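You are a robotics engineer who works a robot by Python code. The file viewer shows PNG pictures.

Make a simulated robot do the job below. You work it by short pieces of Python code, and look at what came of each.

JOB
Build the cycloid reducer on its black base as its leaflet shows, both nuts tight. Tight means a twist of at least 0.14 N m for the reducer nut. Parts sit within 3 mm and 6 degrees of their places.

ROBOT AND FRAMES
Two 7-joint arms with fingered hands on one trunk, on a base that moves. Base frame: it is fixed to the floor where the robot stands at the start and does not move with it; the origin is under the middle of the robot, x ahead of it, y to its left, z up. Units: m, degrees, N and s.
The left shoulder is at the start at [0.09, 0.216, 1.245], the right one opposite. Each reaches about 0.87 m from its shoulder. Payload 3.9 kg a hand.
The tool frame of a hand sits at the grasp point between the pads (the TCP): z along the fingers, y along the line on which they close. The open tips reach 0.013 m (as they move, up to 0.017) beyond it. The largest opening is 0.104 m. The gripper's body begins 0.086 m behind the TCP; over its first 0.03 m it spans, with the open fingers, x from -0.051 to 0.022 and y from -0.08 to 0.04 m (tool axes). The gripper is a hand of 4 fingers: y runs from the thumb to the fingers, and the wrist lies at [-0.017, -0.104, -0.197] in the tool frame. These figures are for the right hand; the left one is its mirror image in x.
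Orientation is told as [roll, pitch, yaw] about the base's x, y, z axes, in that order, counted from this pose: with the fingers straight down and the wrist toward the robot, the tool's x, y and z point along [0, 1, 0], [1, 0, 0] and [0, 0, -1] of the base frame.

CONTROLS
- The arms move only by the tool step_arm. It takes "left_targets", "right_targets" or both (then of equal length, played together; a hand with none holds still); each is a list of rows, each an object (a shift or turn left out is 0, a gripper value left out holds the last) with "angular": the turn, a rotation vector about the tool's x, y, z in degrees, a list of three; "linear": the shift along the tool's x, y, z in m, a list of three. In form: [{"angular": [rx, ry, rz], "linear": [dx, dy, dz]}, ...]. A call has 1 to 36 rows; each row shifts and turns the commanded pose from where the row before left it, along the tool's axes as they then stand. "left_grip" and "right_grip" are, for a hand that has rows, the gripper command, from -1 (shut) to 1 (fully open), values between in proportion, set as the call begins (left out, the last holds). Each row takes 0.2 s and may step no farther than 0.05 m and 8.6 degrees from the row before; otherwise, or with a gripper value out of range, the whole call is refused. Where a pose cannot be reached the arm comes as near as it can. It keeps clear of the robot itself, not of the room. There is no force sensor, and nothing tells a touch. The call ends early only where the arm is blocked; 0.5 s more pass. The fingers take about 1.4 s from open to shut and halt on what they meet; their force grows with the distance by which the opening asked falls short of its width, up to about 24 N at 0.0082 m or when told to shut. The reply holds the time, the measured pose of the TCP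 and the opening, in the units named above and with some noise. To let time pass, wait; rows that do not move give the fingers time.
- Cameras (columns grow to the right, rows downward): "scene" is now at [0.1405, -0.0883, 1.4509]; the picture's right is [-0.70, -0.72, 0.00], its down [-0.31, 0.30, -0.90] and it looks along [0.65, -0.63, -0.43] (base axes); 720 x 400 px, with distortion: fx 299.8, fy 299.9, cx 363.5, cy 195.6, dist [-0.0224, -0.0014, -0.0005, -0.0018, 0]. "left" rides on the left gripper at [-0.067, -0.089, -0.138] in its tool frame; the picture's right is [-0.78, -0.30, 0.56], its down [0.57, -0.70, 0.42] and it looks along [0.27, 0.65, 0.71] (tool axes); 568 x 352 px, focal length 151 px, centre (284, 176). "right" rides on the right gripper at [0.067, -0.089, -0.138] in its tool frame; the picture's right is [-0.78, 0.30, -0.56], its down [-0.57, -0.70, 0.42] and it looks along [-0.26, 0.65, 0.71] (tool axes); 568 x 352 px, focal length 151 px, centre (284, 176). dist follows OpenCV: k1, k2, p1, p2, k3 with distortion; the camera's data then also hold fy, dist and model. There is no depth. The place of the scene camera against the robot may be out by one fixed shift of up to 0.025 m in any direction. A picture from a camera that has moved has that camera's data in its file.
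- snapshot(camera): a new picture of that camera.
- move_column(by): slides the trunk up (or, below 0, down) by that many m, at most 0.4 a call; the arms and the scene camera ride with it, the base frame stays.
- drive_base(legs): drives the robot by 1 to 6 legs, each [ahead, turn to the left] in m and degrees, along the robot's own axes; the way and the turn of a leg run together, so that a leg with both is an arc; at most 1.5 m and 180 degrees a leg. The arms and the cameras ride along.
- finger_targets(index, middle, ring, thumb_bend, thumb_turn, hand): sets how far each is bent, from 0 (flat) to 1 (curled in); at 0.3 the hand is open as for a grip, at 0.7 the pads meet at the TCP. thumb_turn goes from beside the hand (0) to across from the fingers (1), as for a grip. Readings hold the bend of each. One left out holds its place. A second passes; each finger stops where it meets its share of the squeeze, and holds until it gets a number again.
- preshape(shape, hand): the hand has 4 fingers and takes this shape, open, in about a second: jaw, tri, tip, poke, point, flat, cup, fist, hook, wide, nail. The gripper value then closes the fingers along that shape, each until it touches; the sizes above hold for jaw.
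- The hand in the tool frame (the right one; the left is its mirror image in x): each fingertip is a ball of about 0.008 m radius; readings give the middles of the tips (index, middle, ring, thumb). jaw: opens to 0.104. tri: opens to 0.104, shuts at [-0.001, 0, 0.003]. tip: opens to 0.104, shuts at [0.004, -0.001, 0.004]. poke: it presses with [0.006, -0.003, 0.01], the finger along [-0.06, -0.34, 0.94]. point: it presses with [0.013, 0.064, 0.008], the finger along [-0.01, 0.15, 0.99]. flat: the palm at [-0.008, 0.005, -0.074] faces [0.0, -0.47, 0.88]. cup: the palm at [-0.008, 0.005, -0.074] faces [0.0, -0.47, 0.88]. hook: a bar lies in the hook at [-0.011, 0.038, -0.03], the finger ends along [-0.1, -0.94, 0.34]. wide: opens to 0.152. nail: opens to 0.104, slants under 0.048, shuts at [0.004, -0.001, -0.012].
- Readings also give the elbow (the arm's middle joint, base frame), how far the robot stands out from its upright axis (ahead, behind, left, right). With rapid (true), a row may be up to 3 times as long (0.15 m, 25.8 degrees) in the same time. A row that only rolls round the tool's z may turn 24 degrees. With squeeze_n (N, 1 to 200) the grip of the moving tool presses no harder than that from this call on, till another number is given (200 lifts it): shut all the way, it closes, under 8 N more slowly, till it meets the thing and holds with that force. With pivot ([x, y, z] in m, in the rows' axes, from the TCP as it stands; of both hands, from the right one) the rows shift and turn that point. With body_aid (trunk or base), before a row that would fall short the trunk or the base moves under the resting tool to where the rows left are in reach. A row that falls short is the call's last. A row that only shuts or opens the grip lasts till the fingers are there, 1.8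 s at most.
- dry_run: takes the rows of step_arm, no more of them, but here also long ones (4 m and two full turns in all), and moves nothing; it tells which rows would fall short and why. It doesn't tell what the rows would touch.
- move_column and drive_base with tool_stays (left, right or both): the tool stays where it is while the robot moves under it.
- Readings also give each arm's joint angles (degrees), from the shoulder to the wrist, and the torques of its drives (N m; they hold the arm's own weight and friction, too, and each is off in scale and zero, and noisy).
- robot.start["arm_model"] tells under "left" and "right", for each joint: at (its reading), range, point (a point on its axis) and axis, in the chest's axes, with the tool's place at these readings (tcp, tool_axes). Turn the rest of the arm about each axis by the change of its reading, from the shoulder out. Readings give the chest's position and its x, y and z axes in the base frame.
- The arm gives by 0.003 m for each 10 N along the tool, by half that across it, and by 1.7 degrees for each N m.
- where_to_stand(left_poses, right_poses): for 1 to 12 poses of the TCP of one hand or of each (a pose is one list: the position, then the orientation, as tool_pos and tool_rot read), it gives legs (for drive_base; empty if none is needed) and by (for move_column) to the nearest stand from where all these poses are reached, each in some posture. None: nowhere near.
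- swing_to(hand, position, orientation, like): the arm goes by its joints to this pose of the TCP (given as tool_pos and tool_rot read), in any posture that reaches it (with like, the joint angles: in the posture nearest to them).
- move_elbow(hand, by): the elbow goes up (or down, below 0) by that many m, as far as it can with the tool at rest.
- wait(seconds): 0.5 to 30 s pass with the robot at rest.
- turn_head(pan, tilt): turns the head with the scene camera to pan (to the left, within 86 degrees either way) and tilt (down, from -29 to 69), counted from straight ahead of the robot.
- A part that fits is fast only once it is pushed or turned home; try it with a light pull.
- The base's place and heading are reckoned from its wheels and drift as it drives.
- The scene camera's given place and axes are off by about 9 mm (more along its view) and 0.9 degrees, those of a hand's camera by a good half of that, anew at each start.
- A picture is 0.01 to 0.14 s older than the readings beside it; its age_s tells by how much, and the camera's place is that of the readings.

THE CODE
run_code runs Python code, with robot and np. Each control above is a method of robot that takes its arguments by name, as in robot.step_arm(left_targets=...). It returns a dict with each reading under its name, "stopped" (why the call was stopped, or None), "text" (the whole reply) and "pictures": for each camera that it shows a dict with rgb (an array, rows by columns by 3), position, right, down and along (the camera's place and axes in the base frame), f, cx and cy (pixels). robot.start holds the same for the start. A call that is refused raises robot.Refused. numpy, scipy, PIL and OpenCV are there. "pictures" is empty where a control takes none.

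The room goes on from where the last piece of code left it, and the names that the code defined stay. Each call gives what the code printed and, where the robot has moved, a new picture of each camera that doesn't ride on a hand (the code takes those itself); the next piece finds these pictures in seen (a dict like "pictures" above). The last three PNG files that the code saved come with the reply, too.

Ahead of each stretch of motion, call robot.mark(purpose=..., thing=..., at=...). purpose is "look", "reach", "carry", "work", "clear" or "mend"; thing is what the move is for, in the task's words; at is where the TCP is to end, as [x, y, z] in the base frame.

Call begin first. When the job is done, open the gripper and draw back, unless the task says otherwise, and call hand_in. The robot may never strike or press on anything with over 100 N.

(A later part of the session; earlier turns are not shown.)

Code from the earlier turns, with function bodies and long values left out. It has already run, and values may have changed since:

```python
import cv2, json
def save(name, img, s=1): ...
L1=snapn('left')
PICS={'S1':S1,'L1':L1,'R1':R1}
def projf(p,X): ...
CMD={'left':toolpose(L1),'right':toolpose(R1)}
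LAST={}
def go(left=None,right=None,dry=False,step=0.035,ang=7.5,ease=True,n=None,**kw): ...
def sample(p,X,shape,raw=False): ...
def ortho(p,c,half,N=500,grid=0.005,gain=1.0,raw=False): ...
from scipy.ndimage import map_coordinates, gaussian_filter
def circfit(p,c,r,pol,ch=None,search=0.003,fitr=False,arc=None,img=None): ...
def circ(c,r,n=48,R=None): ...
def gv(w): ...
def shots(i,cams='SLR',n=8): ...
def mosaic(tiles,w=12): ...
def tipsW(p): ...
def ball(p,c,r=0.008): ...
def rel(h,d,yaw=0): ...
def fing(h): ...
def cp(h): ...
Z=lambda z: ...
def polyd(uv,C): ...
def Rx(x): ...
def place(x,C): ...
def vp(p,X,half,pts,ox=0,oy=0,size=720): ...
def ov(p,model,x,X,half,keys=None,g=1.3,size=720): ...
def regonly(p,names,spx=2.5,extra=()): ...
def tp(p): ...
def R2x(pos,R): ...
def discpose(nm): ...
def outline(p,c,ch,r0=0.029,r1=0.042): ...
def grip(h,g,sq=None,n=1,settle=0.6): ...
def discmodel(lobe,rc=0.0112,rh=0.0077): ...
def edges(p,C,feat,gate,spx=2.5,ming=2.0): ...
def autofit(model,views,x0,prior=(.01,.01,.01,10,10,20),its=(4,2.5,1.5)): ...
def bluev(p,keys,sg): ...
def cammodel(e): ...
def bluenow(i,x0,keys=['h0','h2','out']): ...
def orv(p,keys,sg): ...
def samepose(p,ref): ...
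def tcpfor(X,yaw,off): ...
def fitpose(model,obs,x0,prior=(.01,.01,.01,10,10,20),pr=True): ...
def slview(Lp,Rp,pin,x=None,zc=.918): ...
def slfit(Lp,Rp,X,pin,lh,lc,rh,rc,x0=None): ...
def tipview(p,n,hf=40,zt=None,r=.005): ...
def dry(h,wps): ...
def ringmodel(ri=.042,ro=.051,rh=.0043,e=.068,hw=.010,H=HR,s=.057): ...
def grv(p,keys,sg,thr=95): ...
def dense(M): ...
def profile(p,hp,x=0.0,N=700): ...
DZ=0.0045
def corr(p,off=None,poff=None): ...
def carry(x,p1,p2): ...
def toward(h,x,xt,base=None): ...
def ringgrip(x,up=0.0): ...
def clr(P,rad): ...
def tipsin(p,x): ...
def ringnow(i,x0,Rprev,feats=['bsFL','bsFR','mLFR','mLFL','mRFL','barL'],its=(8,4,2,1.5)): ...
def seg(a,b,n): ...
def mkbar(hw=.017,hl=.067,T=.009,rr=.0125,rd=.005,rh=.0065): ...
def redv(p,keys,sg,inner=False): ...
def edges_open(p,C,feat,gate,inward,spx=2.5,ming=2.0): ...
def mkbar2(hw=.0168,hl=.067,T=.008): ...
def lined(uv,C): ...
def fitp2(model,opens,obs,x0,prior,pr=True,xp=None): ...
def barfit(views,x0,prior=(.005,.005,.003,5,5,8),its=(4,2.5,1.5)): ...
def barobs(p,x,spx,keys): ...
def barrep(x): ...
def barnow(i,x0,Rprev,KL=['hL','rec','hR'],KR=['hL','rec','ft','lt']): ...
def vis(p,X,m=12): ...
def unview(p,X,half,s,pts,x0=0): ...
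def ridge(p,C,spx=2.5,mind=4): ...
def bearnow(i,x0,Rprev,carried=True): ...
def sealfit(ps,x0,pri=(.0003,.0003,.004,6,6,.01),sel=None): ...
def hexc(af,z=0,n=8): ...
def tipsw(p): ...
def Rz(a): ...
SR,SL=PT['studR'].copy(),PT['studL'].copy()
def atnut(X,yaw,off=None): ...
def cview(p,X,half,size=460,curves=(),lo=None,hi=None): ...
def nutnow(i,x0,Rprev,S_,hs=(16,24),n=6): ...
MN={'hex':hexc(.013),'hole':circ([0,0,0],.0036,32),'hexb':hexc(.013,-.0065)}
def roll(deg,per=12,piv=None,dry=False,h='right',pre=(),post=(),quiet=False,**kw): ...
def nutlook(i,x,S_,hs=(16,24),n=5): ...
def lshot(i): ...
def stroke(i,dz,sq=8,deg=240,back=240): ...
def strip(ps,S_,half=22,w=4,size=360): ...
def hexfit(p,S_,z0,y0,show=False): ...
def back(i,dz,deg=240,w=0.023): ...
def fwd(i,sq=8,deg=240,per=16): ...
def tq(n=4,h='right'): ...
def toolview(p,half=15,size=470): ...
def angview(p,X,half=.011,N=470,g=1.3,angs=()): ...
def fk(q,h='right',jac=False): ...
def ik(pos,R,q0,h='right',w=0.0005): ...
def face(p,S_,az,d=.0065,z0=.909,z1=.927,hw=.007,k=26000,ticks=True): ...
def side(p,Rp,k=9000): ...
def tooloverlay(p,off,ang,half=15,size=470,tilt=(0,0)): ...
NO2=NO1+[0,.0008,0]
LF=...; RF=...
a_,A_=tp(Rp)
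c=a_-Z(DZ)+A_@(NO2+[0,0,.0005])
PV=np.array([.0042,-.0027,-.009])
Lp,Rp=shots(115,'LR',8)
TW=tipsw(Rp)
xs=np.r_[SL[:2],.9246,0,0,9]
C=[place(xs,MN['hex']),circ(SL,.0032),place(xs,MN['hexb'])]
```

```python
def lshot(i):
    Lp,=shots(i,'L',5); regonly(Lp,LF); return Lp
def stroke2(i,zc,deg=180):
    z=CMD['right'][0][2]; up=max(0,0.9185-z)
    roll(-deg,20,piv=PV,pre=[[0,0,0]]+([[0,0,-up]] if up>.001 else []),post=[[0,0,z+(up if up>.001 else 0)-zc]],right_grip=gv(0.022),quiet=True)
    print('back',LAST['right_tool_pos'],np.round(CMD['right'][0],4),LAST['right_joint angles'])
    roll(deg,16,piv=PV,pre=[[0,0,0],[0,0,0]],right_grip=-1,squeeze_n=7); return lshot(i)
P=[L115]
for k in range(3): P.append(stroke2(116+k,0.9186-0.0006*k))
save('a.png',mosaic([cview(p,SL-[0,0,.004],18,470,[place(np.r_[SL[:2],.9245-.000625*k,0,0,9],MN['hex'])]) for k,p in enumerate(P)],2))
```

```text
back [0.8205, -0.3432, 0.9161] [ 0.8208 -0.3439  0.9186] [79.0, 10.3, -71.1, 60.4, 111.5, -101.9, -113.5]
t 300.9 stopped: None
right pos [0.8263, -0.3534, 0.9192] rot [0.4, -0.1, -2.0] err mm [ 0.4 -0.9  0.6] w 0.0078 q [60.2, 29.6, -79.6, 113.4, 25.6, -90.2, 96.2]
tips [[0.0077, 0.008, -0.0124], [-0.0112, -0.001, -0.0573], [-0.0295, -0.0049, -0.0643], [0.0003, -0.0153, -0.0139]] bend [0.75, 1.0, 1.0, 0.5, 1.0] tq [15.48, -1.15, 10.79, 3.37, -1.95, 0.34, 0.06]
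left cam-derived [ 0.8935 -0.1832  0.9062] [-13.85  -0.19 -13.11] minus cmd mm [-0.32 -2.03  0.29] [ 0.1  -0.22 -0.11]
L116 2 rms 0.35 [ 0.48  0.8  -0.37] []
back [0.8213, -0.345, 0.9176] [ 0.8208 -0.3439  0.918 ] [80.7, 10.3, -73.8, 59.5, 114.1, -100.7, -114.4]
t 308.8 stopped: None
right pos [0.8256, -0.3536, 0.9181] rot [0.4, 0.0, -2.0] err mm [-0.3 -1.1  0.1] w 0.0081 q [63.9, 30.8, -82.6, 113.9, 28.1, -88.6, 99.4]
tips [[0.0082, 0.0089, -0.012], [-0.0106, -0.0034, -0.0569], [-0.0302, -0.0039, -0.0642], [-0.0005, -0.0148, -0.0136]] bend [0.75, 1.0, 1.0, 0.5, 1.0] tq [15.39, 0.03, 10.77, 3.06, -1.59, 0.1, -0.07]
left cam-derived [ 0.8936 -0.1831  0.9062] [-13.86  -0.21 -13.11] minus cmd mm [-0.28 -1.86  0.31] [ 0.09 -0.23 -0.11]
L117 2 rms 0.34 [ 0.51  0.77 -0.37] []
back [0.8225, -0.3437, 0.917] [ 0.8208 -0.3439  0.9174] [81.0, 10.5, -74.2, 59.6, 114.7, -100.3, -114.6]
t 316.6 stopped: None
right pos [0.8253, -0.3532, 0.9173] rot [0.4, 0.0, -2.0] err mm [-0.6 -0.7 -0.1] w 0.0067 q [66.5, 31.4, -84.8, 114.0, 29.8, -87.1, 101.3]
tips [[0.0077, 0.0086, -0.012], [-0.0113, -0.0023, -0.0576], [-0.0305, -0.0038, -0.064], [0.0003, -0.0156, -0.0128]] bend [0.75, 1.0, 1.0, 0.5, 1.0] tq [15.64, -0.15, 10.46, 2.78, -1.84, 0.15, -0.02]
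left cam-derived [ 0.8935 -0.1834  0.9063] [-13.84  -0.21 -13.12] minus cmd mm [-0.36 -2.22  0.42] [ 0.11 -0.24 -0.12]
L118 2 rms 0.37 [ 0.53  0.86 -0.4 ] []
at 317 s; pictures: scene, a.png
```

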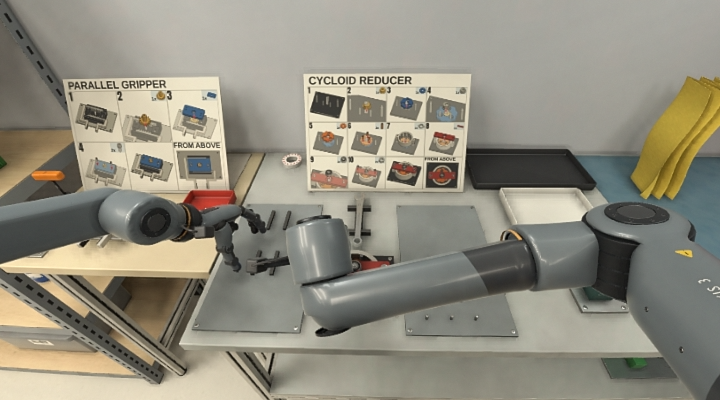

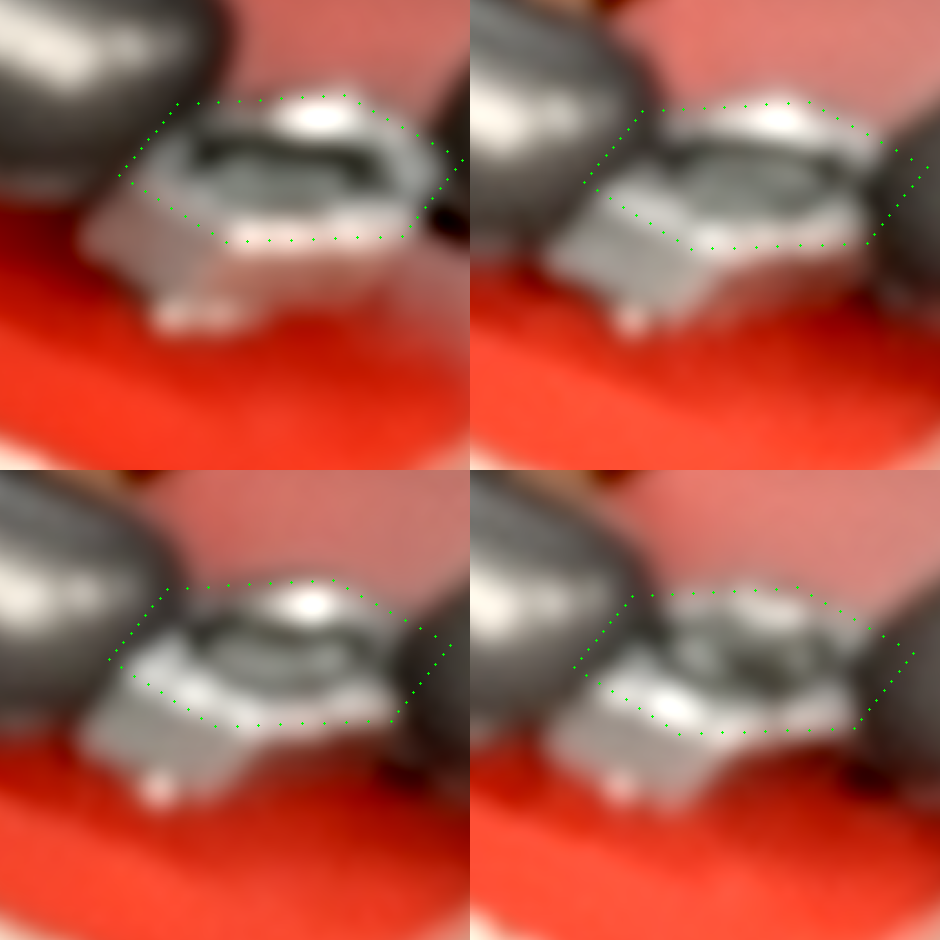

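```python
def stroke2(i,zc,deg=180,zb=0.9228):
    z=CMD['right'][0][2]; up=zb-z
    roll(-deg,20,piv=PV,pre=[[0,0,0],[0,0,-up]],post=[[0,0,zb-zc]],right_grip=gv(0.022),quiet=True)
    print('back',LAST['right_tool_pos'],np.round(CMD['right'][0],4),LAST['right_joint angles'])
    roll(deg,16,piv=PV,pre=[[0,0,0],[0,0,0]],right_grip=-1,squeeze_n=7); return lshot(i)
P=[]
for k in range(4): P.append(stroke2(119+k,[0.9168,0.9164,0.916,0.9158][k]))
save('a.png',mosaic([cview(p,SL-[0,0,.004],18,470,[place(np.r_[SL[:2],.9227-.000625*(k+1),0,0,22],MN['hex'])]) for k,p in enumerate(P)],2))
```

```text
back [0.8213, -0.3435, 0.9162] [ 0.8208 -0.3439  0.9168] [81.7, 10.9, -75.4, 60.1, 115.8, -99.5, -114.7]
t 324.6 stopped: None
right pos [0.827, -0.352, 0.9165] rot [0.3, 0.2, -2.2] err mm [ 1.1  0.5 -0.3] w 0.0007 q [67.5, 31.5, -85.3, 113.9, 30.8, -86.7, 101.8]
tips [[0.007, 0.0056, -0.0119], [-0.0114, -0.002, -0.0572], [-0.0301, -0.0059, -0.0645], [-0.0011, -0.0139, -0.014]] bend [0.76, 1.0, 1.0, 0.5, 1.0] tq [15.11, -1.26, 10.37, 3.65, -1.35, 0.3, -0.06]
left cam-derived [ 0.8937 -0.1839  0.9061] [-13.85  -0.17 -13.13] minus cmd mm [-0.16 -2.65  0.16] [ 0.1  -0.2  -0.13]
L119 2 rms 0.37 [ 0.45  0.8  -0.36] []
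back [0.8226, -0.3447, 0.9155] [ 0.8208 -0.3439  0.9164] [82.1, 10.8, -76.2, 59.8, 116.4, -99.1, -115.0]
t 332.6 stopped: None
right pos [0.8272, -0.3508, 0.9163] rot [0.5, 0.0, -2.0] err mm [ 1.3  1.7 -0.1] w 0.0001 q [68.1, 31.7, -86.2, 114.0, 30.8, -86.1, 102.6]
tips [[0.0085, 0.0051, -0.0109], [-0.0105, -0.0019, -0.0561], [-0.0298, -0.0046, -0.0648], [-0.0008, -0.012, -0.0136]] bend [0.76, 1.0, 1.0, 0.5, 1.0] tq [15.33, -0.7, 10.47, 3.17, -1.49, 0.32, -0.06]
left cam-derived [ 0.8935 -0.1831  0.9063] [-13.83  -0.19 -13.15] minus cmd mm [-0.29 -1.93  0.4 ] [ 0.12 -0.22 -0.15]
L120 2 rms 0.33 [ 0.51  0.68 -0.32] []
back [0.8201, -0.3439, 0.9169] [ 0.8208 -0.3439  0.916 ] [83.1, 10.9, -77.1, 59.6, 117.9, -98.9, -115.1]
t 340.9 stopped: None
right pos [0.8272, -0.3557, 0.916] rot [0.4, -0.1, -2.2] err mm [ 1.3 -3.2  0. ] w 0.0002 q [70.0, 32.5, -87.8, 114.4, 32.0, -85.1, 104.1]
tips [[0.0086, 0.0053, -0.0129], [-0.0102, -0.0027, -0.0572], [-0.0301, -0.0042, -0.0638], [-0.002, -0.0087, -0.0148]] bend [0.76, 1.0, 1.0, 0.51, 1.0] tq [15.1, -2.54, 10.77, 4.14, -1.57, 1.01, 0.02]
left cam-derived [ 0.8933 -0.1836  0.9061] [-13.81  -0.17 -13.14] minus cmd mm [-0.54 -2.44  0.18] [ 0.15 -0.21 -0.14]
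L121 2 rms 0.36 [ 0.43  0.71 -0.31] []
back [0.8221, -0.3441, 0.9173] [ 0.8208 -0.3439  0.9158] [82.7, 10.9, -76.5, 59.6, 117.4, -99.4, -115.1]
t 349.0 stopped: None
right pos [0.8257, -0.3525, 0.9156] rot [0.6, 0.1, -2.1] err mm [-0.2 -0.  -0.2] w 0.0028 q [69.7, 32.4, -87.5, 114.4, 31.8, -85.1, 103.9]
tips [[0.0082, 0.0066, -0.0121], [-0.011, -0.0028, -0.0542], [-0.03, -0.0058, -0.0612], [-0.0018, -0.0118, -0.0142]] bend [0.76, 0.99, 1.0, 0.5, 1.0] tq [14.3, -1.28, 9.89, 2.93, -1.01, 0.58, -0.02]
left cam-derived [ 0.8933 -0.1832  0.9065] [-13.84  -0.22 -13.16] minus cmd mm [-0.53 -1.98  0.64] [ 0.11 -0.25 -0.16]
L122 2 rms 0.35 [ 0.57  0.72 -0.34] []
at 349 s; pictures: scene, a.png
```

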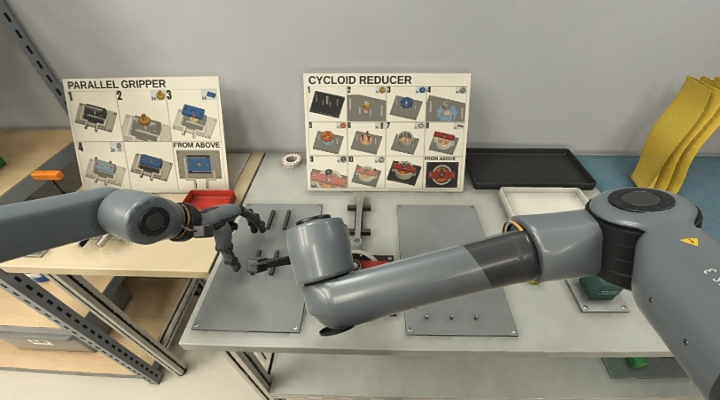

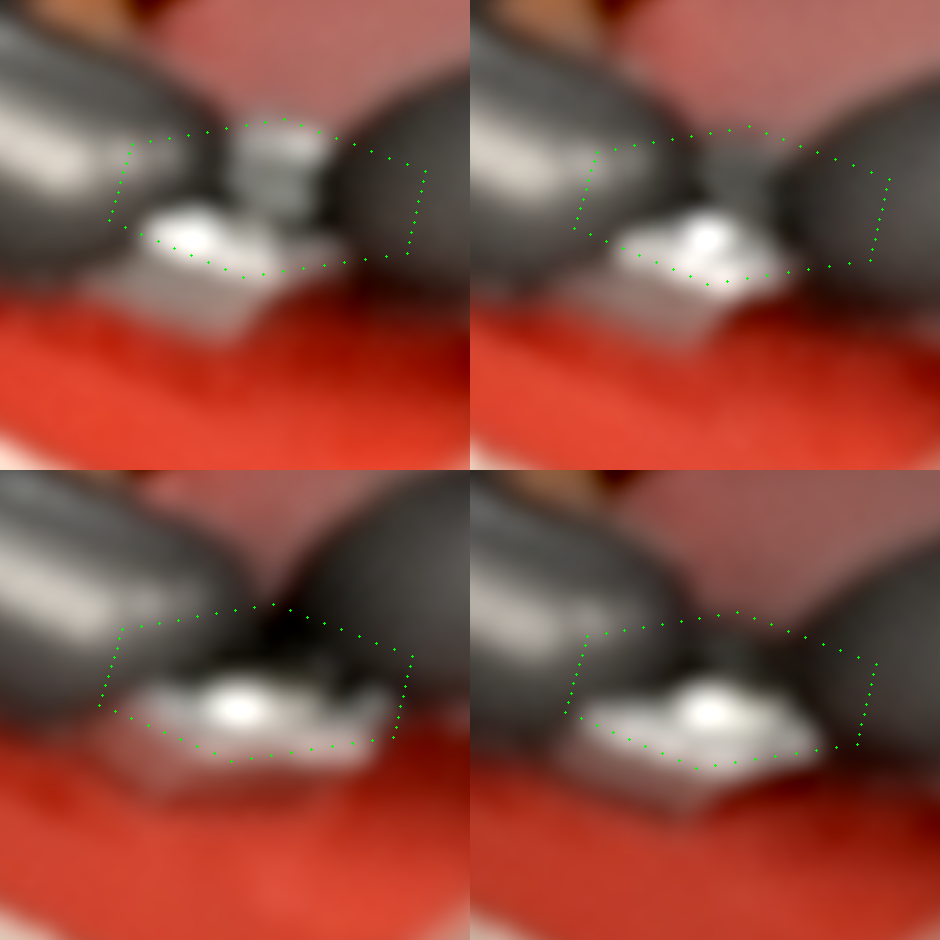

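```python
grip('right',gv(0.024),settle=0)
Lp,Rp=shots(123,'LR',10); regonly(Lp,LF); regonly(Rp,RF); TW=tipsw(Rp); print(((TW-np.r_[SL[:2],.9135])*1000).round(1))
xs=np.r_[SL[:2],.9202,0,0,20]
save('a.png',mosaic([cview(Lp,SL-[0,0,.004],18,470),cview(Lp,SL-[0,0,.004],18,470,[place(xs,MN['hex']),circ(SL,.0032),place(xs,MN['hexb'])]),angview(Rp,xs[:3],angs=[20]),cview(Rp,SL-[0,0,.004],18,470),cview(L115,SL-[0,0,.004],18,470),cview(L118,SL-[0,0,.004],18,470)],3))
save('b.png',mosaic([face(L115,SL,129),face(L118,SL,82),face(L119,SL,88),face(L120,SL,88),face(L121,SL,125),face(L122,SL,80),face(L123,SL,80),face(L123,SL,140)],4))
```

```text
t 350.1 stopped: None
right pos [0.8269, -0.3508, 0.9156] rot [0.4, 0.0, -1.8] err mm [ 1.   1.7 -0.2] w 0.0253 q [69.8, 32.0, -87.4, 114.1, 31.9, -85.4, 103.7]
tips [[0.0097, 0.019, -0.0118], [-0.0108, -0.0045, -0.0469], [-0.0299, -0.0072, -0.0553], [0.001, -0.0208, -0.0131]] bend [0.72, 0.94, 0.96, 0.5, 1.0] tq [14.57, 0.76, 9.88, 2.05, -1.25, -0.2, -0.18]
left cam-derived [ 0.8934 -0.1821  0.9057] [-14.04  -0.18 -13.04] minus cmd mm [-0.47 -0.87 -0.23] [-0.08 -0.16 -0.04]
right cam-derived [ 0.8262 -0.3507  0.9141] [ 0.27 -0.01 -1.88] minus cmd mm [ 0.31  1.75 -1.71] [ 0.27 -0.02  0.12]
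L123 2 rms 0.34 [ 0.43  0.54 -0.22] []
R123 4 rms 0.07 [0.2  0.2  0.03] []
[[ 22.8   7.1   8. ]
 [-17.2  -0.3   9.2]]
at 350 s; pictures: scene, a.png, b.png
```

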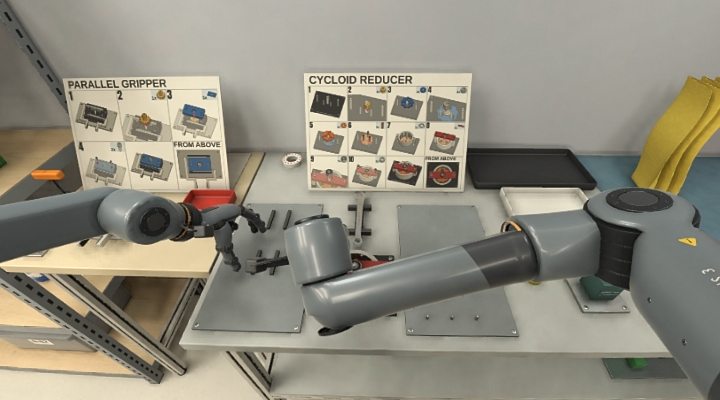

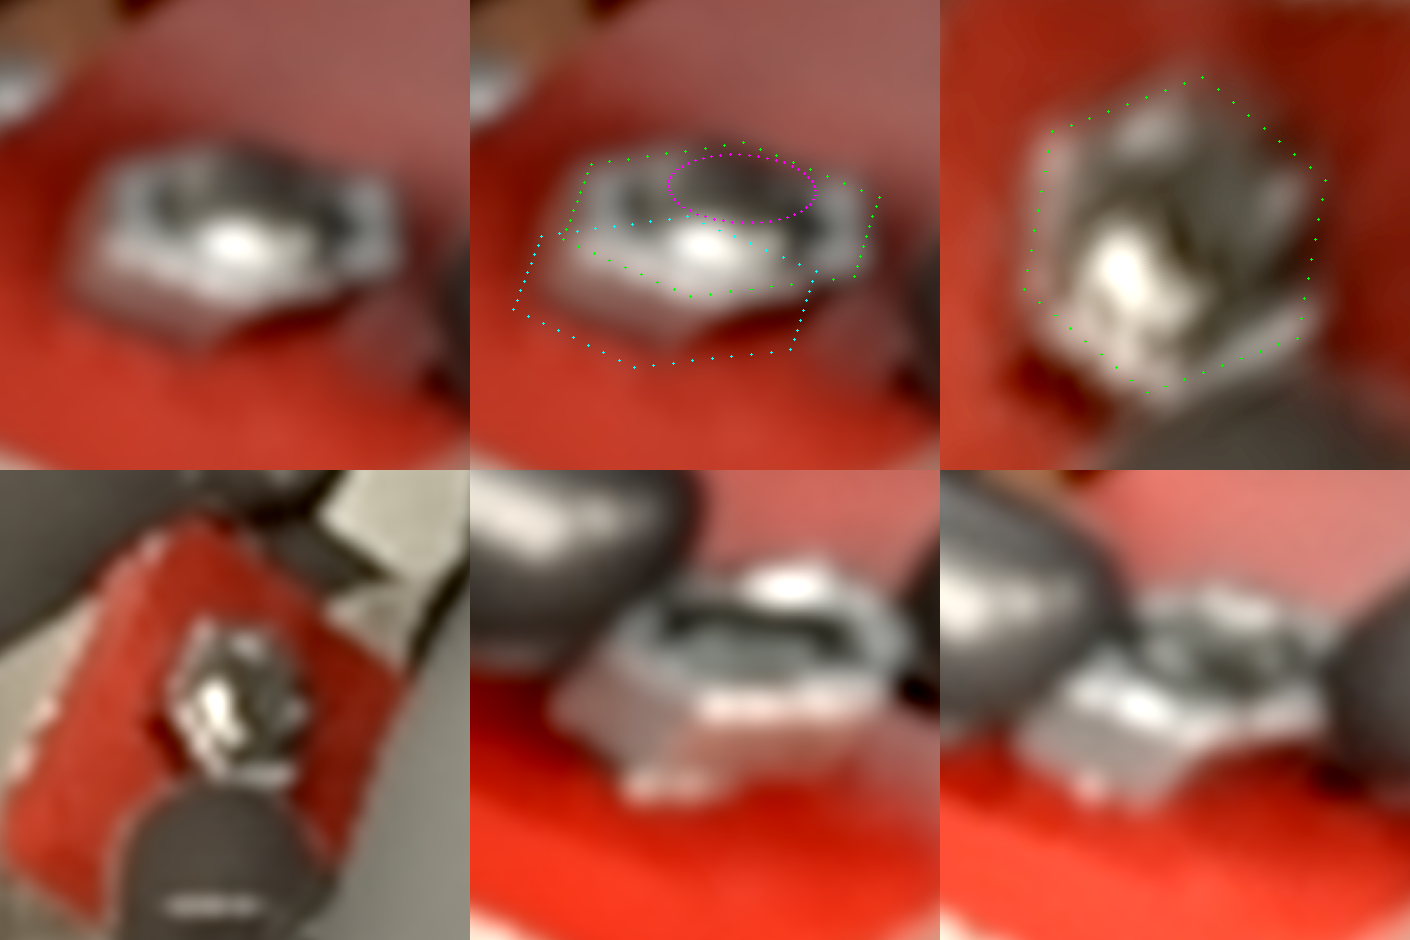

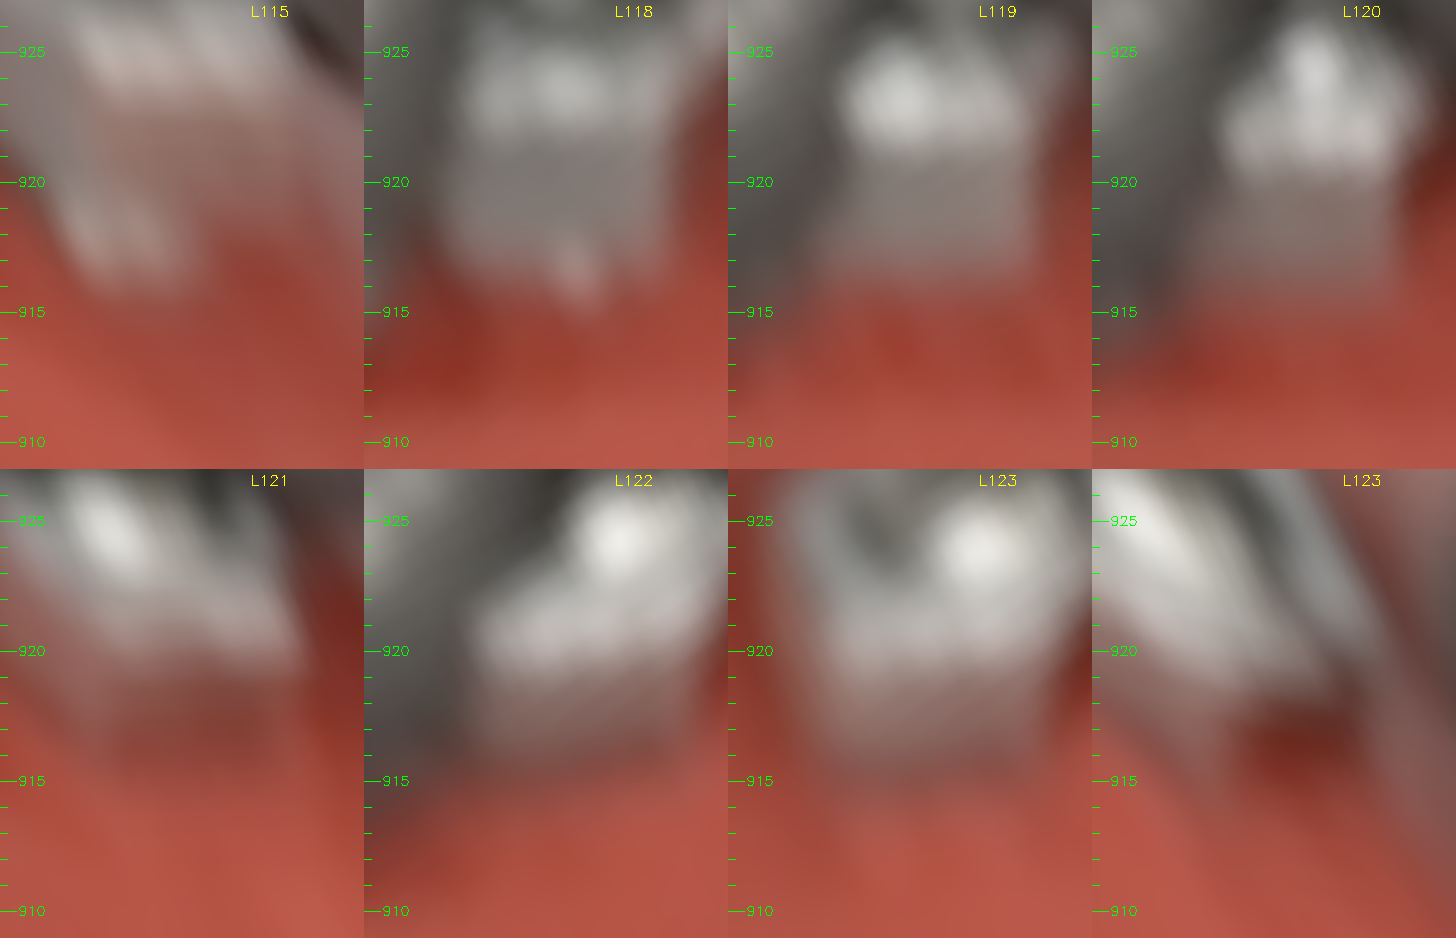

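```python
z=CMD['right'][0][2]
roll(-180,20,piv=PV,pre=[[0,0,-(0.9228-z)]],post=[[0,0,0.9228-0.9156]],quiet=True)
roll(180,16,piv=PV,pre=[[0,0,0],[0,0,0]],right_grip=-1,squeeze_n=7)
grip('right',gv(0.024),settle=0)
Lp,Rp=shots(124,'LR',10); regonly(Lp,LF); regonly(Rp,RF)
xs=np.r_[SL[:2],.9195,0,0,20]
save('a.png',mosaic([cview(L123,SL-[0,0,.004],18,470),cview(Lp,SL-[0,0,.004],18,470),angview(Rp,xs[:3],angs=[20])],3))
save('b.png',mosaic([face(L123,SL,80),face(L124,SL,80),face(L123,SL,140),face(L124,SL,140)],4))
```

```text
t 357.2 stopped: None
right pos [0.8315, -0.3573, 0.9158] rot [0.2, -0.1, -2.5] err mm [ 5.6 -4.8  0.2] w 0.0 q [69.2, 32.2, -86.7, 113.9, 31.6, -85.9, 103.0]
tips [[0.0068, 0.0035, -0.0124], [-0.0111, -0.0017, -0.0571], [-0.0303, -0.0041, -0.0641], [-0.002, -0.0047, -0.0154]] bend [0.76, 1.0, 1.0, 0.55, 1.0] tq [13.1, -5.66, 10.18, 6.62, -0.71, 2.17, 0.16]
t 358.5 stopped: None
right pos [0.8248, -0.3522, 0.915] rot [0.1, -0.1, -1.9] err mm [-1.1  0.3 -0.6] w 0.0243 q [69.1, 32.0, -86.8, 114.2, 31.5, -86.0, 103.1]
tips [[0.0089, 0.0174, -0.0117], [-0.0108, -0.0023, -0.0468], [-0.03, -0.0072, -0.0547], [0.0005, -0.0213, -0.0144]] bend [0.72, 0.93, 0.96, 0.5, 1.0] tq [14.19, 1.64, 10.06, 2.82, -1.55, -0.16, -0.14]
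left cam-derived [ 0.8939 -0.1822  0.9056] [-14.04  -0.18 -13.  ] minus cmd mm [ 0.04 -1.02 -0.33] [-0.08 -0.17 -0.  ]
right cam-derived [ 0.8256 -0.3525  0.9147] [ 0.11 -0.16 -1.9 ] minus cmd mm [-0.26  0.   -0.88] [ 0.1  -0.16  0.1 ]
L124 2 rms 0.28 [ 0.22  0.44 -0.17] []
R124 4 rms 0.21 [ 0.48  0.71 -0.18] []
at 358 s; pictures: scene, a.png, b.png
```

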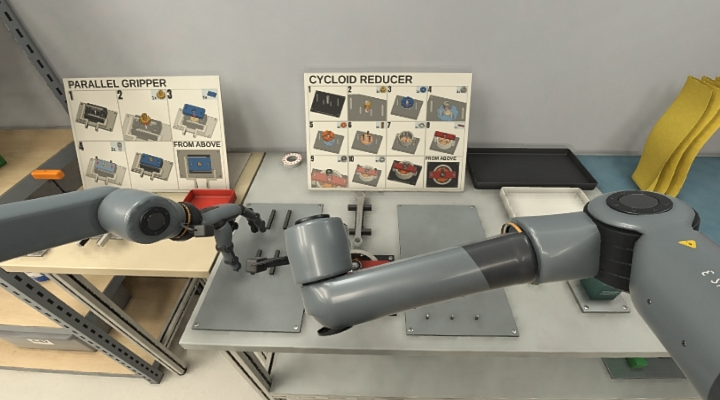

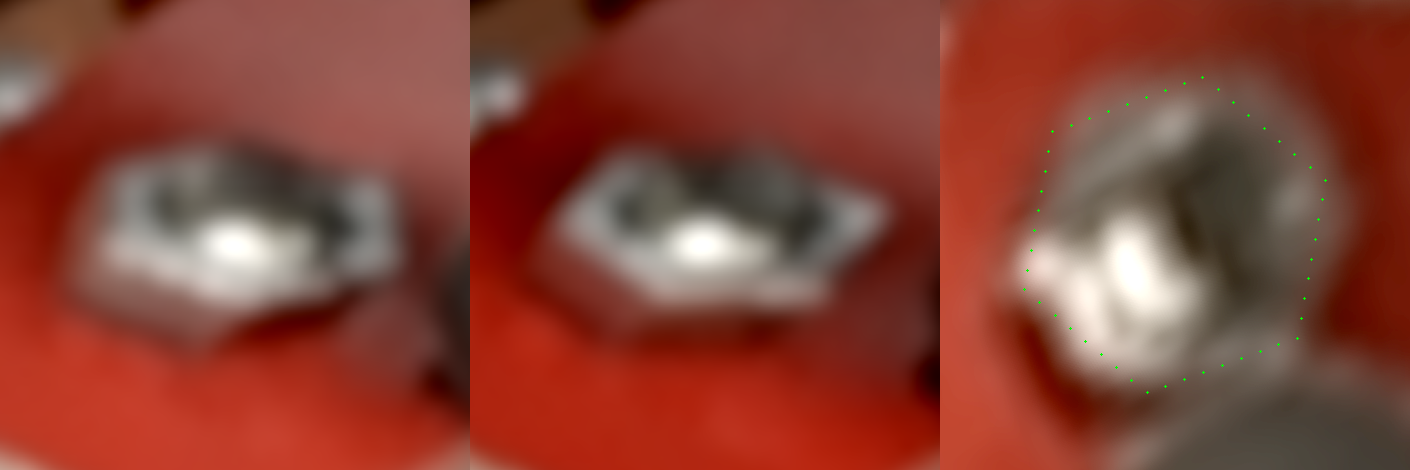

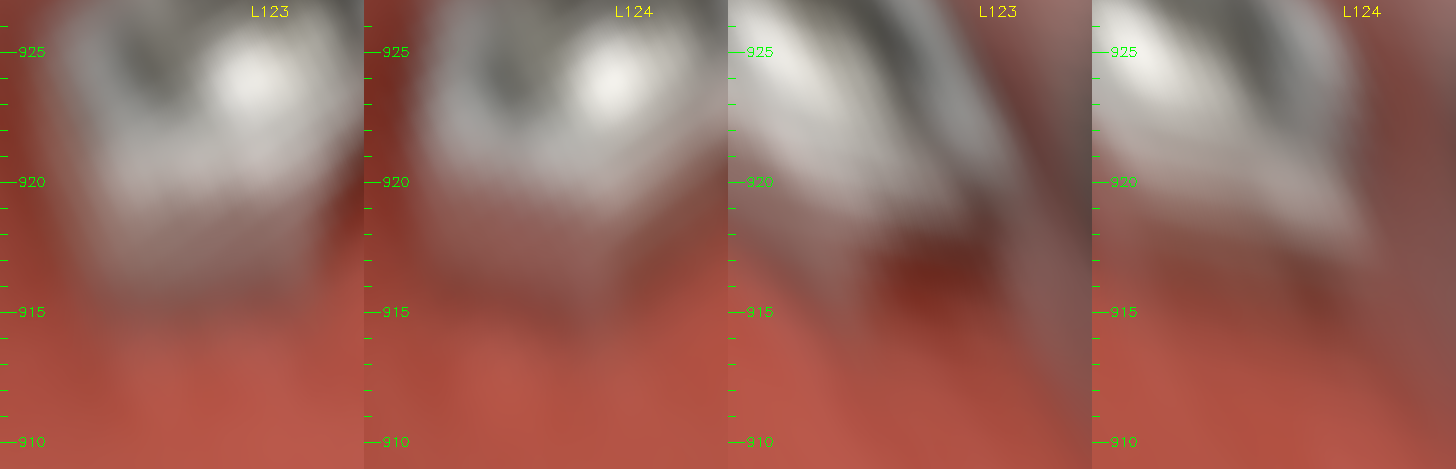

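```python
WC=np.array([0.917,-0.411,0.875])
nm=[k for k,p in PICS.items() if k[0] in 'RL' and vis(p,WC+[0.02,0,0],8)]; print(nm)
def ort(k,c,half,N=470,grid=.01): 
    im=ortho(PICS[k],c,half,N,grid,1.5); cv2.putText(im,k,(4,16),0,.5,(255,255,0),1); return im
save('a.png',mosaic([ort(k,WC+[.07,0,0],.1,470,.02) for k in ['R112','R87','R80','R66','L107','S82']],3))
save('b.png',mosaic([ort(k,WC,.02,470,.005) for k in ['R112','R113','R87','R80','R66','L107']],3))
```

```text
['L1', 'R1', 'L2', 'R2', 'L3', 'R3', 'R4', 'R5', 'R6', 'L7', 'R7', 'L8', 'R8', 'L9', 'R9', 'L10', 'R10', 'L11', 'R11', 'L12', 'L13', 'R13', 'L14', 'R14', 'L15', 'R15', 'L16', 'R16', 'L17', 'R17', 'L18', 'R18', 'L19', 'R19', 'L20', 'R20', 'L21', 'R21', 'R22', 'R23', 'R24', 'R25', 'L26', 'R26', 'L28', 'R28', 'L29', 'R29', 'L30', 'R30', 'R31', 'L33', 'R33', 'R34', 'L35', 'R35', 'L36', 'R36', 'L37', 'R37', 'L38', 'R38', 'R39', 'L40', 'R40', 'L41', 'R41', 'L42', 'R42', 'L43', 'R43', 'R44', 'L45', 'R45', 'L46', 'R46', 'L47', 'R47', 'L48', 'R48', 'L49', 'R49', 'R51', 'L52', 'R52', 'L53', 'R53', 'L54', 'R54', 'L55', 'R55', 'L56', 'R56', 'L57', 'R57', 'L58', 'R58', 'L59', 'R59', 'L60', 'R60', 'L61', 'R61', 'L62', 'R62', 'L63', 'R63', 'L64', 'R64', 'L65', 'R65', 'L66', 'R66', 'R67', 'R68', 'L69', 'R69', 'L70', 'R70', 'L71', 'R71', 'L72', 'R72', 'L73', 'R73', 'R74', 'R75', 'R76', 'L77', 'R77', 'L78', 'R78', 'L79', 'R79', 'L80', 'R80', 'L81', 'R81', 'L82', 'R82', 'R83', 'R84', 'R85', 'R86', 'L87', 'L88', 'L89', 'L90', 'L91', 'R91', 'L92', 'L93', 'R93', 'L94', 'L95', 'L96', 'L97', 'L98', 'L99', 'L100', 'L101', 'R101', 'L102', 'L104', 'R104', 'R105', 'L106', 'R106', 'L107', 'R108', 'R109', 'R110', 'R111', 'L112', 'R112', 'R113', 'R114', 'L115', 'R115', 'L116', 'L117', 'L118', 'L119', 'L120', 'L121', 'L122', 'L123',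 'R123', 'L124', 'R124']
at 358 s; pictures: a.png, b.png
```

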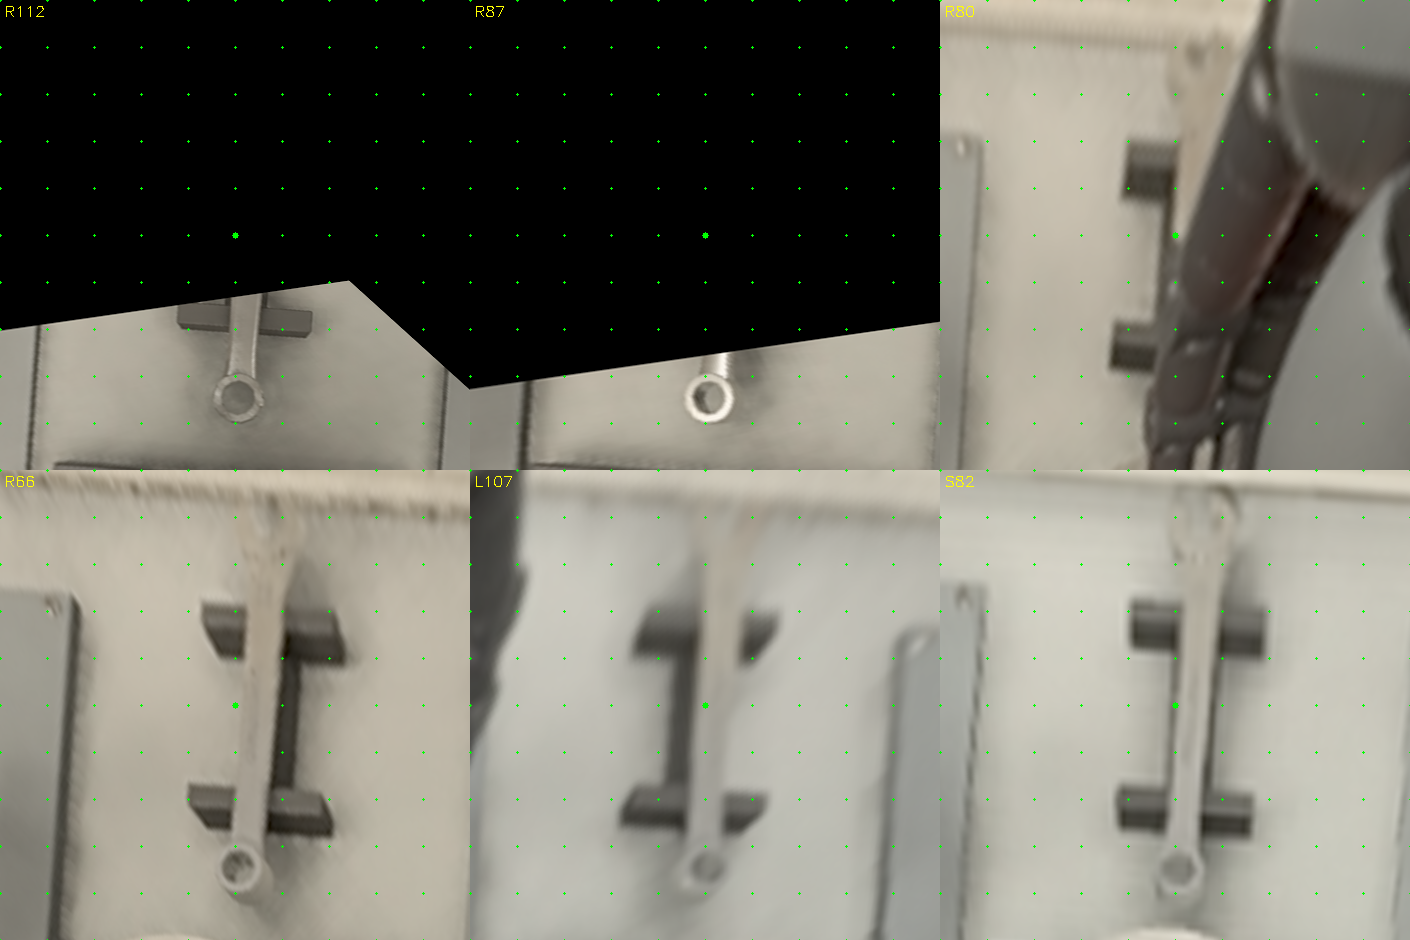

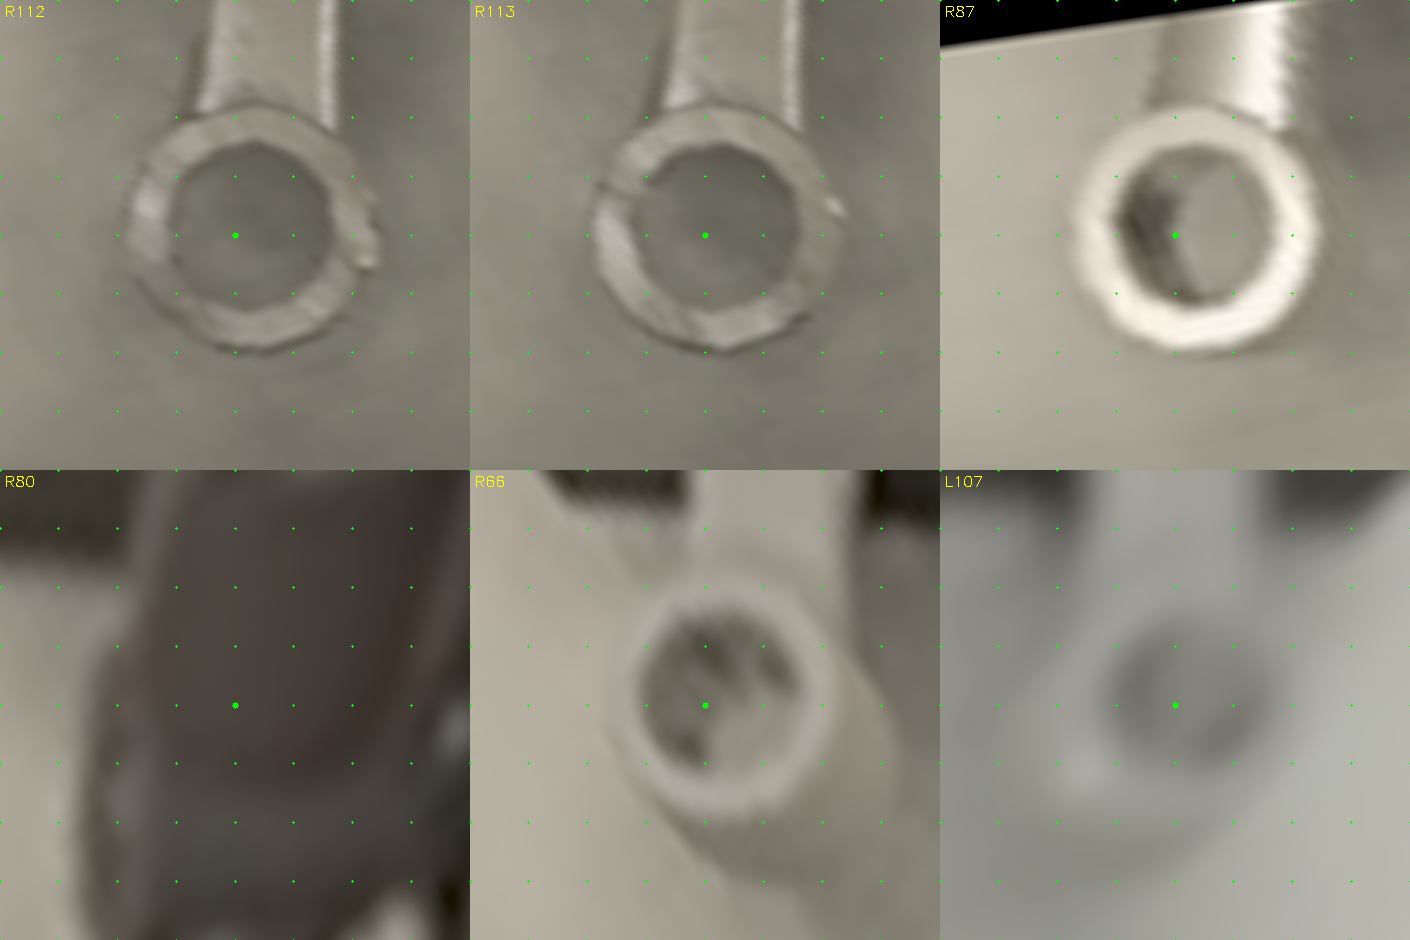

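```python
WC=np.array([0.9178,-0.4123,0.875]); T=[]
for k in ['R112','R113','R114','R87','R88','R89','R90','R104','R105','R66','R106']:
    p=PICS[k]
    if not vis(p,WC,6): continue
    c,r,s=circfit(p,WC,.0071,-1,search=.0015,fitr=True); g=p['f32'].mean(2); q=corr(p)
    a=np.radians(np.arange(0,360,3.)); D=np.c_[np.cos(a),np.sin(a),0*a]; rr=np.arange(.005,.0095,.0001)
    G=np.array([map_coordinates(g,projf(q,c+D*r_)[:,::-1].T,order=3) for r_ in rr]); G=(G-G[:6].mean(0))/(G[-12:-4].mean(0)-G[:6].mean(0)+1e-6)
    re=rr[10]+np.clip(1-G[10:33],0,1).sum(0)*.0001; F=np.fft.rfft(re*1000)/len(a)*2
    print(k,c.round(4),round(r*1000,2),round(s,1),'h6',abs(F[6]).round(2),(-np.degrees(np.angle(F[6]))/6).round(0),'h12',abs(F[12]).round(2),(-np.degrees(np.angle(F[12]))/12).round(0),'others',abs(F[[4,5,7,8,9,10,11,13,14]]).round(2))
    T.append(angview(p,c,.013,350))
save('a.png',mosaic(T,4))
save('b.png',np.hstack([cview(R66,WC+[.03,0,-.005],50,700),cview(R74,WC+[.04,0,-.005],34,700)]))
```

```text
R112 [ 0.9177 -0.4123  0.875 ] 7.24 3.9 h6 0.09 6.0 h12 0.11 -5.0 others [0.08 0.13 0.03 0.07 0.03 0.01 0.04 0.03 0.02]
R113 [ 0.9176 -0.4119  0.875 ] 7.25 4.1 h6 0.05 -29.0 h12 0.07 -5.0 others [0.03 0.08 0.04 0.07 0.03 0.06 0.07 0.06 0.05]
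R114 [ 0.9174 -0.4123  0.875 ] 7.21 4.2 h6 0.05 21.0 h12 0.09 -2.0 others [0.04 0.04 0.04 0.02 0.04 0.06 0.06 0.04 0.07]
R87 [ 0.9176 -0.4128  0.875 ] 7.03 7.3 h6 0.07 22.0 h12 0.05 -5.0 others [0.02 0.04 0.06 0.01 0.01 0.02 0.01 0.03 0.02]
R88 [ 0.9178 -0.4127  0.875 ] 7.05 6.8 h6 0.02 13.0 h12 0.08 -4.0 others [0.06 0.07 0.04 0.06 0.06 0.05 0.04 0.03 0.02]
R89 [ 0.9179 -0.4124  0.875 ] 7.0 6.8 h6 0.05 16.0 h12 0.06 -3.0 others [0.02 0.06 0.05 0.03 0.01 0.01 0.01 0.03 0.02]
R90 [ 0.9178 -0.4126  0.875 ] 7.03 6.8 h6 0.04 25.0 h12 0.08 -3.0 others [0.04 0.03 0.01 0.01 0.04 0.03 0.03 0.02 0.01]
R104 [ 0.9174 -0.4132  0.875 ] 7.04 2.6 h6 0.11 5.0 h12 0.08 -6.0 others [0.1  0.06 0.03 0.07 0.04 0.   0.03 0.12 0.11]
R105 [ 0.9178 -0.4128  0.875 ] 7.12 2.6 h6 0.08 15.0 h12 0.05 -6.0 others [0.1  0.04 0.01 0.07 0.1  0.04 0.08 0.02 0.09]
R66 [ 0.918  -0.4123  0.875 ] 6.98 4.4 h6 0.03 -28.0 h12 0.03 -9.0 others [0.03 0.04 0.05 0.04 0.05 0.01 0.03 0.   0.01]
R106 [ 0.9224 -0.4144  0.875 ] 6.1 0.1 h6 0.06 22.0 h12 0.07 3.0 others [0.05 0.04 0.02 0.04 0.03 0.03 0.05 0.   0.05]
at 358 s; pictures: a.png, b.png
```

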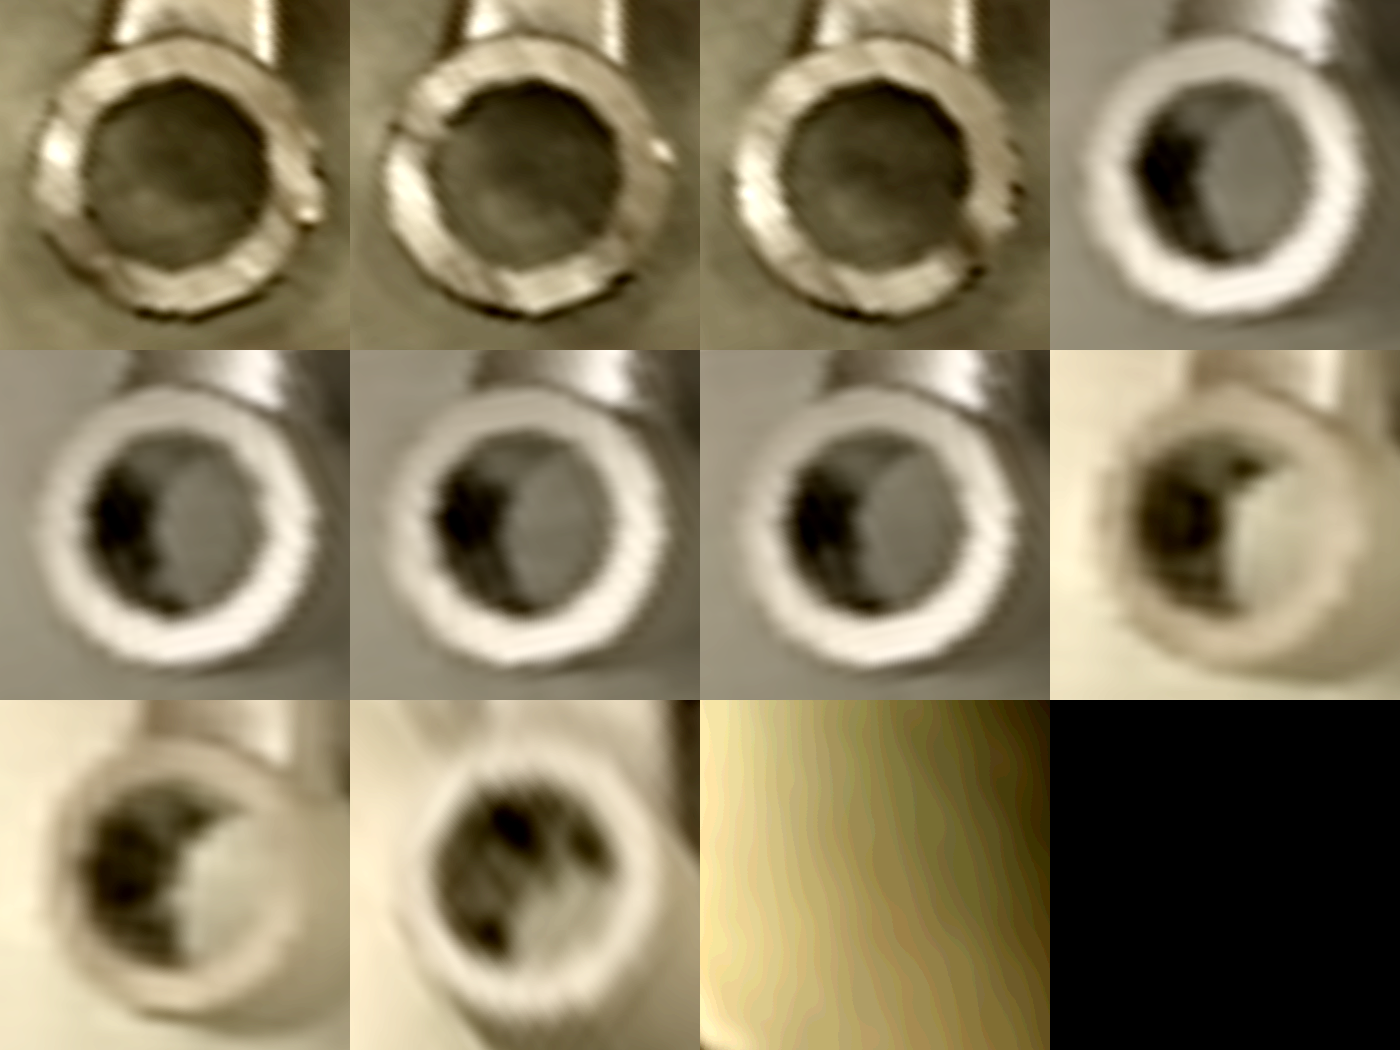

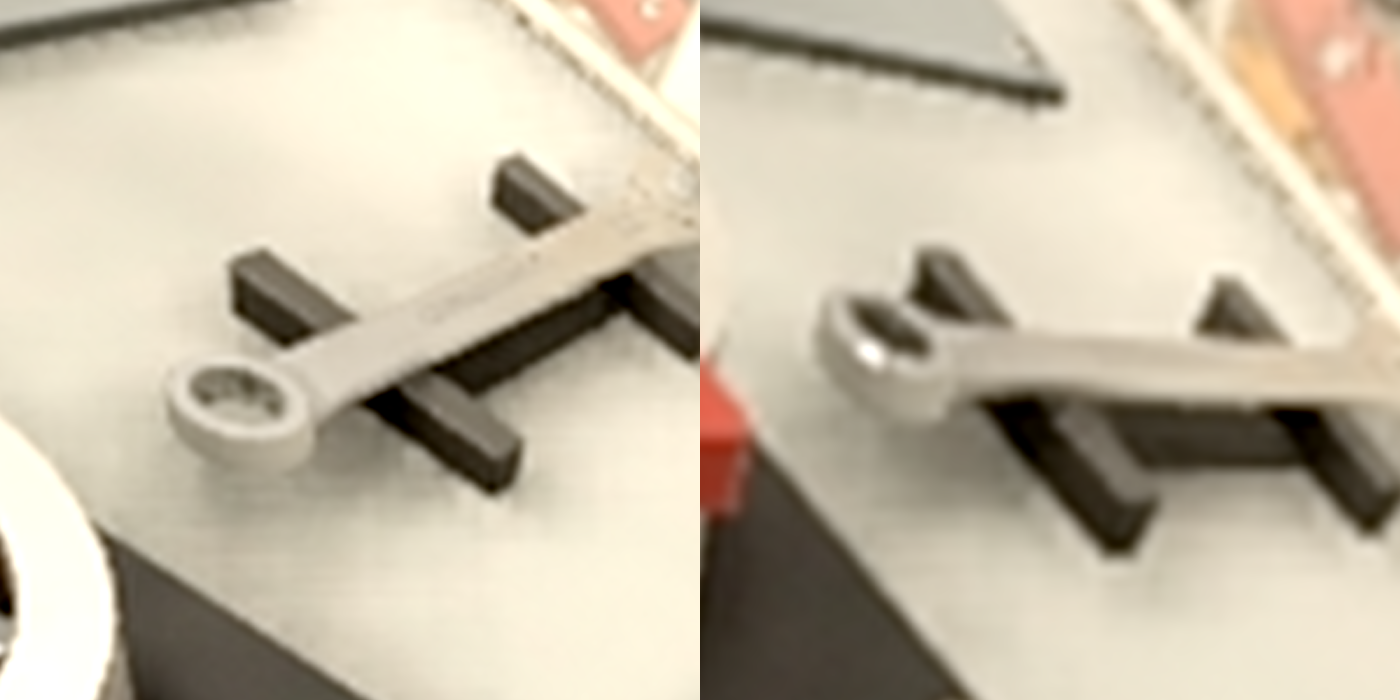

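```python
wy=-4.2; Rw=Rz(wy)
def wp(u,v,z): return np.r_[WC[:2],0]+Rw@np.array([u/1000,v/1000,0])+[0,0,z/1000]
def wl(u0,u1,v0,v1,z,n=30): return np.array([wp(u,v,z) for u,v in zip(np.linspace(u0,u1,n),np.linspace(v0,v1,n))])
def wortho(p,z,u0=-15,u1=175,hv=35,k=7):
    u=np.arange(u0,u1,1/k); v=np.arange(hv,-hv,-1/k); U,V=np.meshgrid(u,v); P=np.r_[WC[:2],z/1000]+np.c_[U.ravel(),V.ravel(),0*U.ravel()]/1000@Rw.T
    im=np.ascontiguousarray((np.clip(sample(p,P,U.shape,False),0,255)/255)**.7*255).astype(np.uint8)
    for uu in range(0,u1,10):
        for vv in range(-30,31,10): cv2.circle(im,(int((uu-u0)*k),int((hv-vv)*k)),3 if uu%50==0 and vv==0 else 1,(0,255,0),-1)
    cv2.putText(im,p['name'],(4,16),0,.5,(255,255,0),1); return im
save('a.png',np.vstack([wortho(p,869) for p in (R66,L107)]))
save('b.png',np.vstack([wortho(p,869) for p in (S82,R112)]))
save('c.png',np.vstack([wortho(p,869) for p in (R74,L1)]))
```

```text
at 358 s; pictures: a.png, b.png, c.png
```

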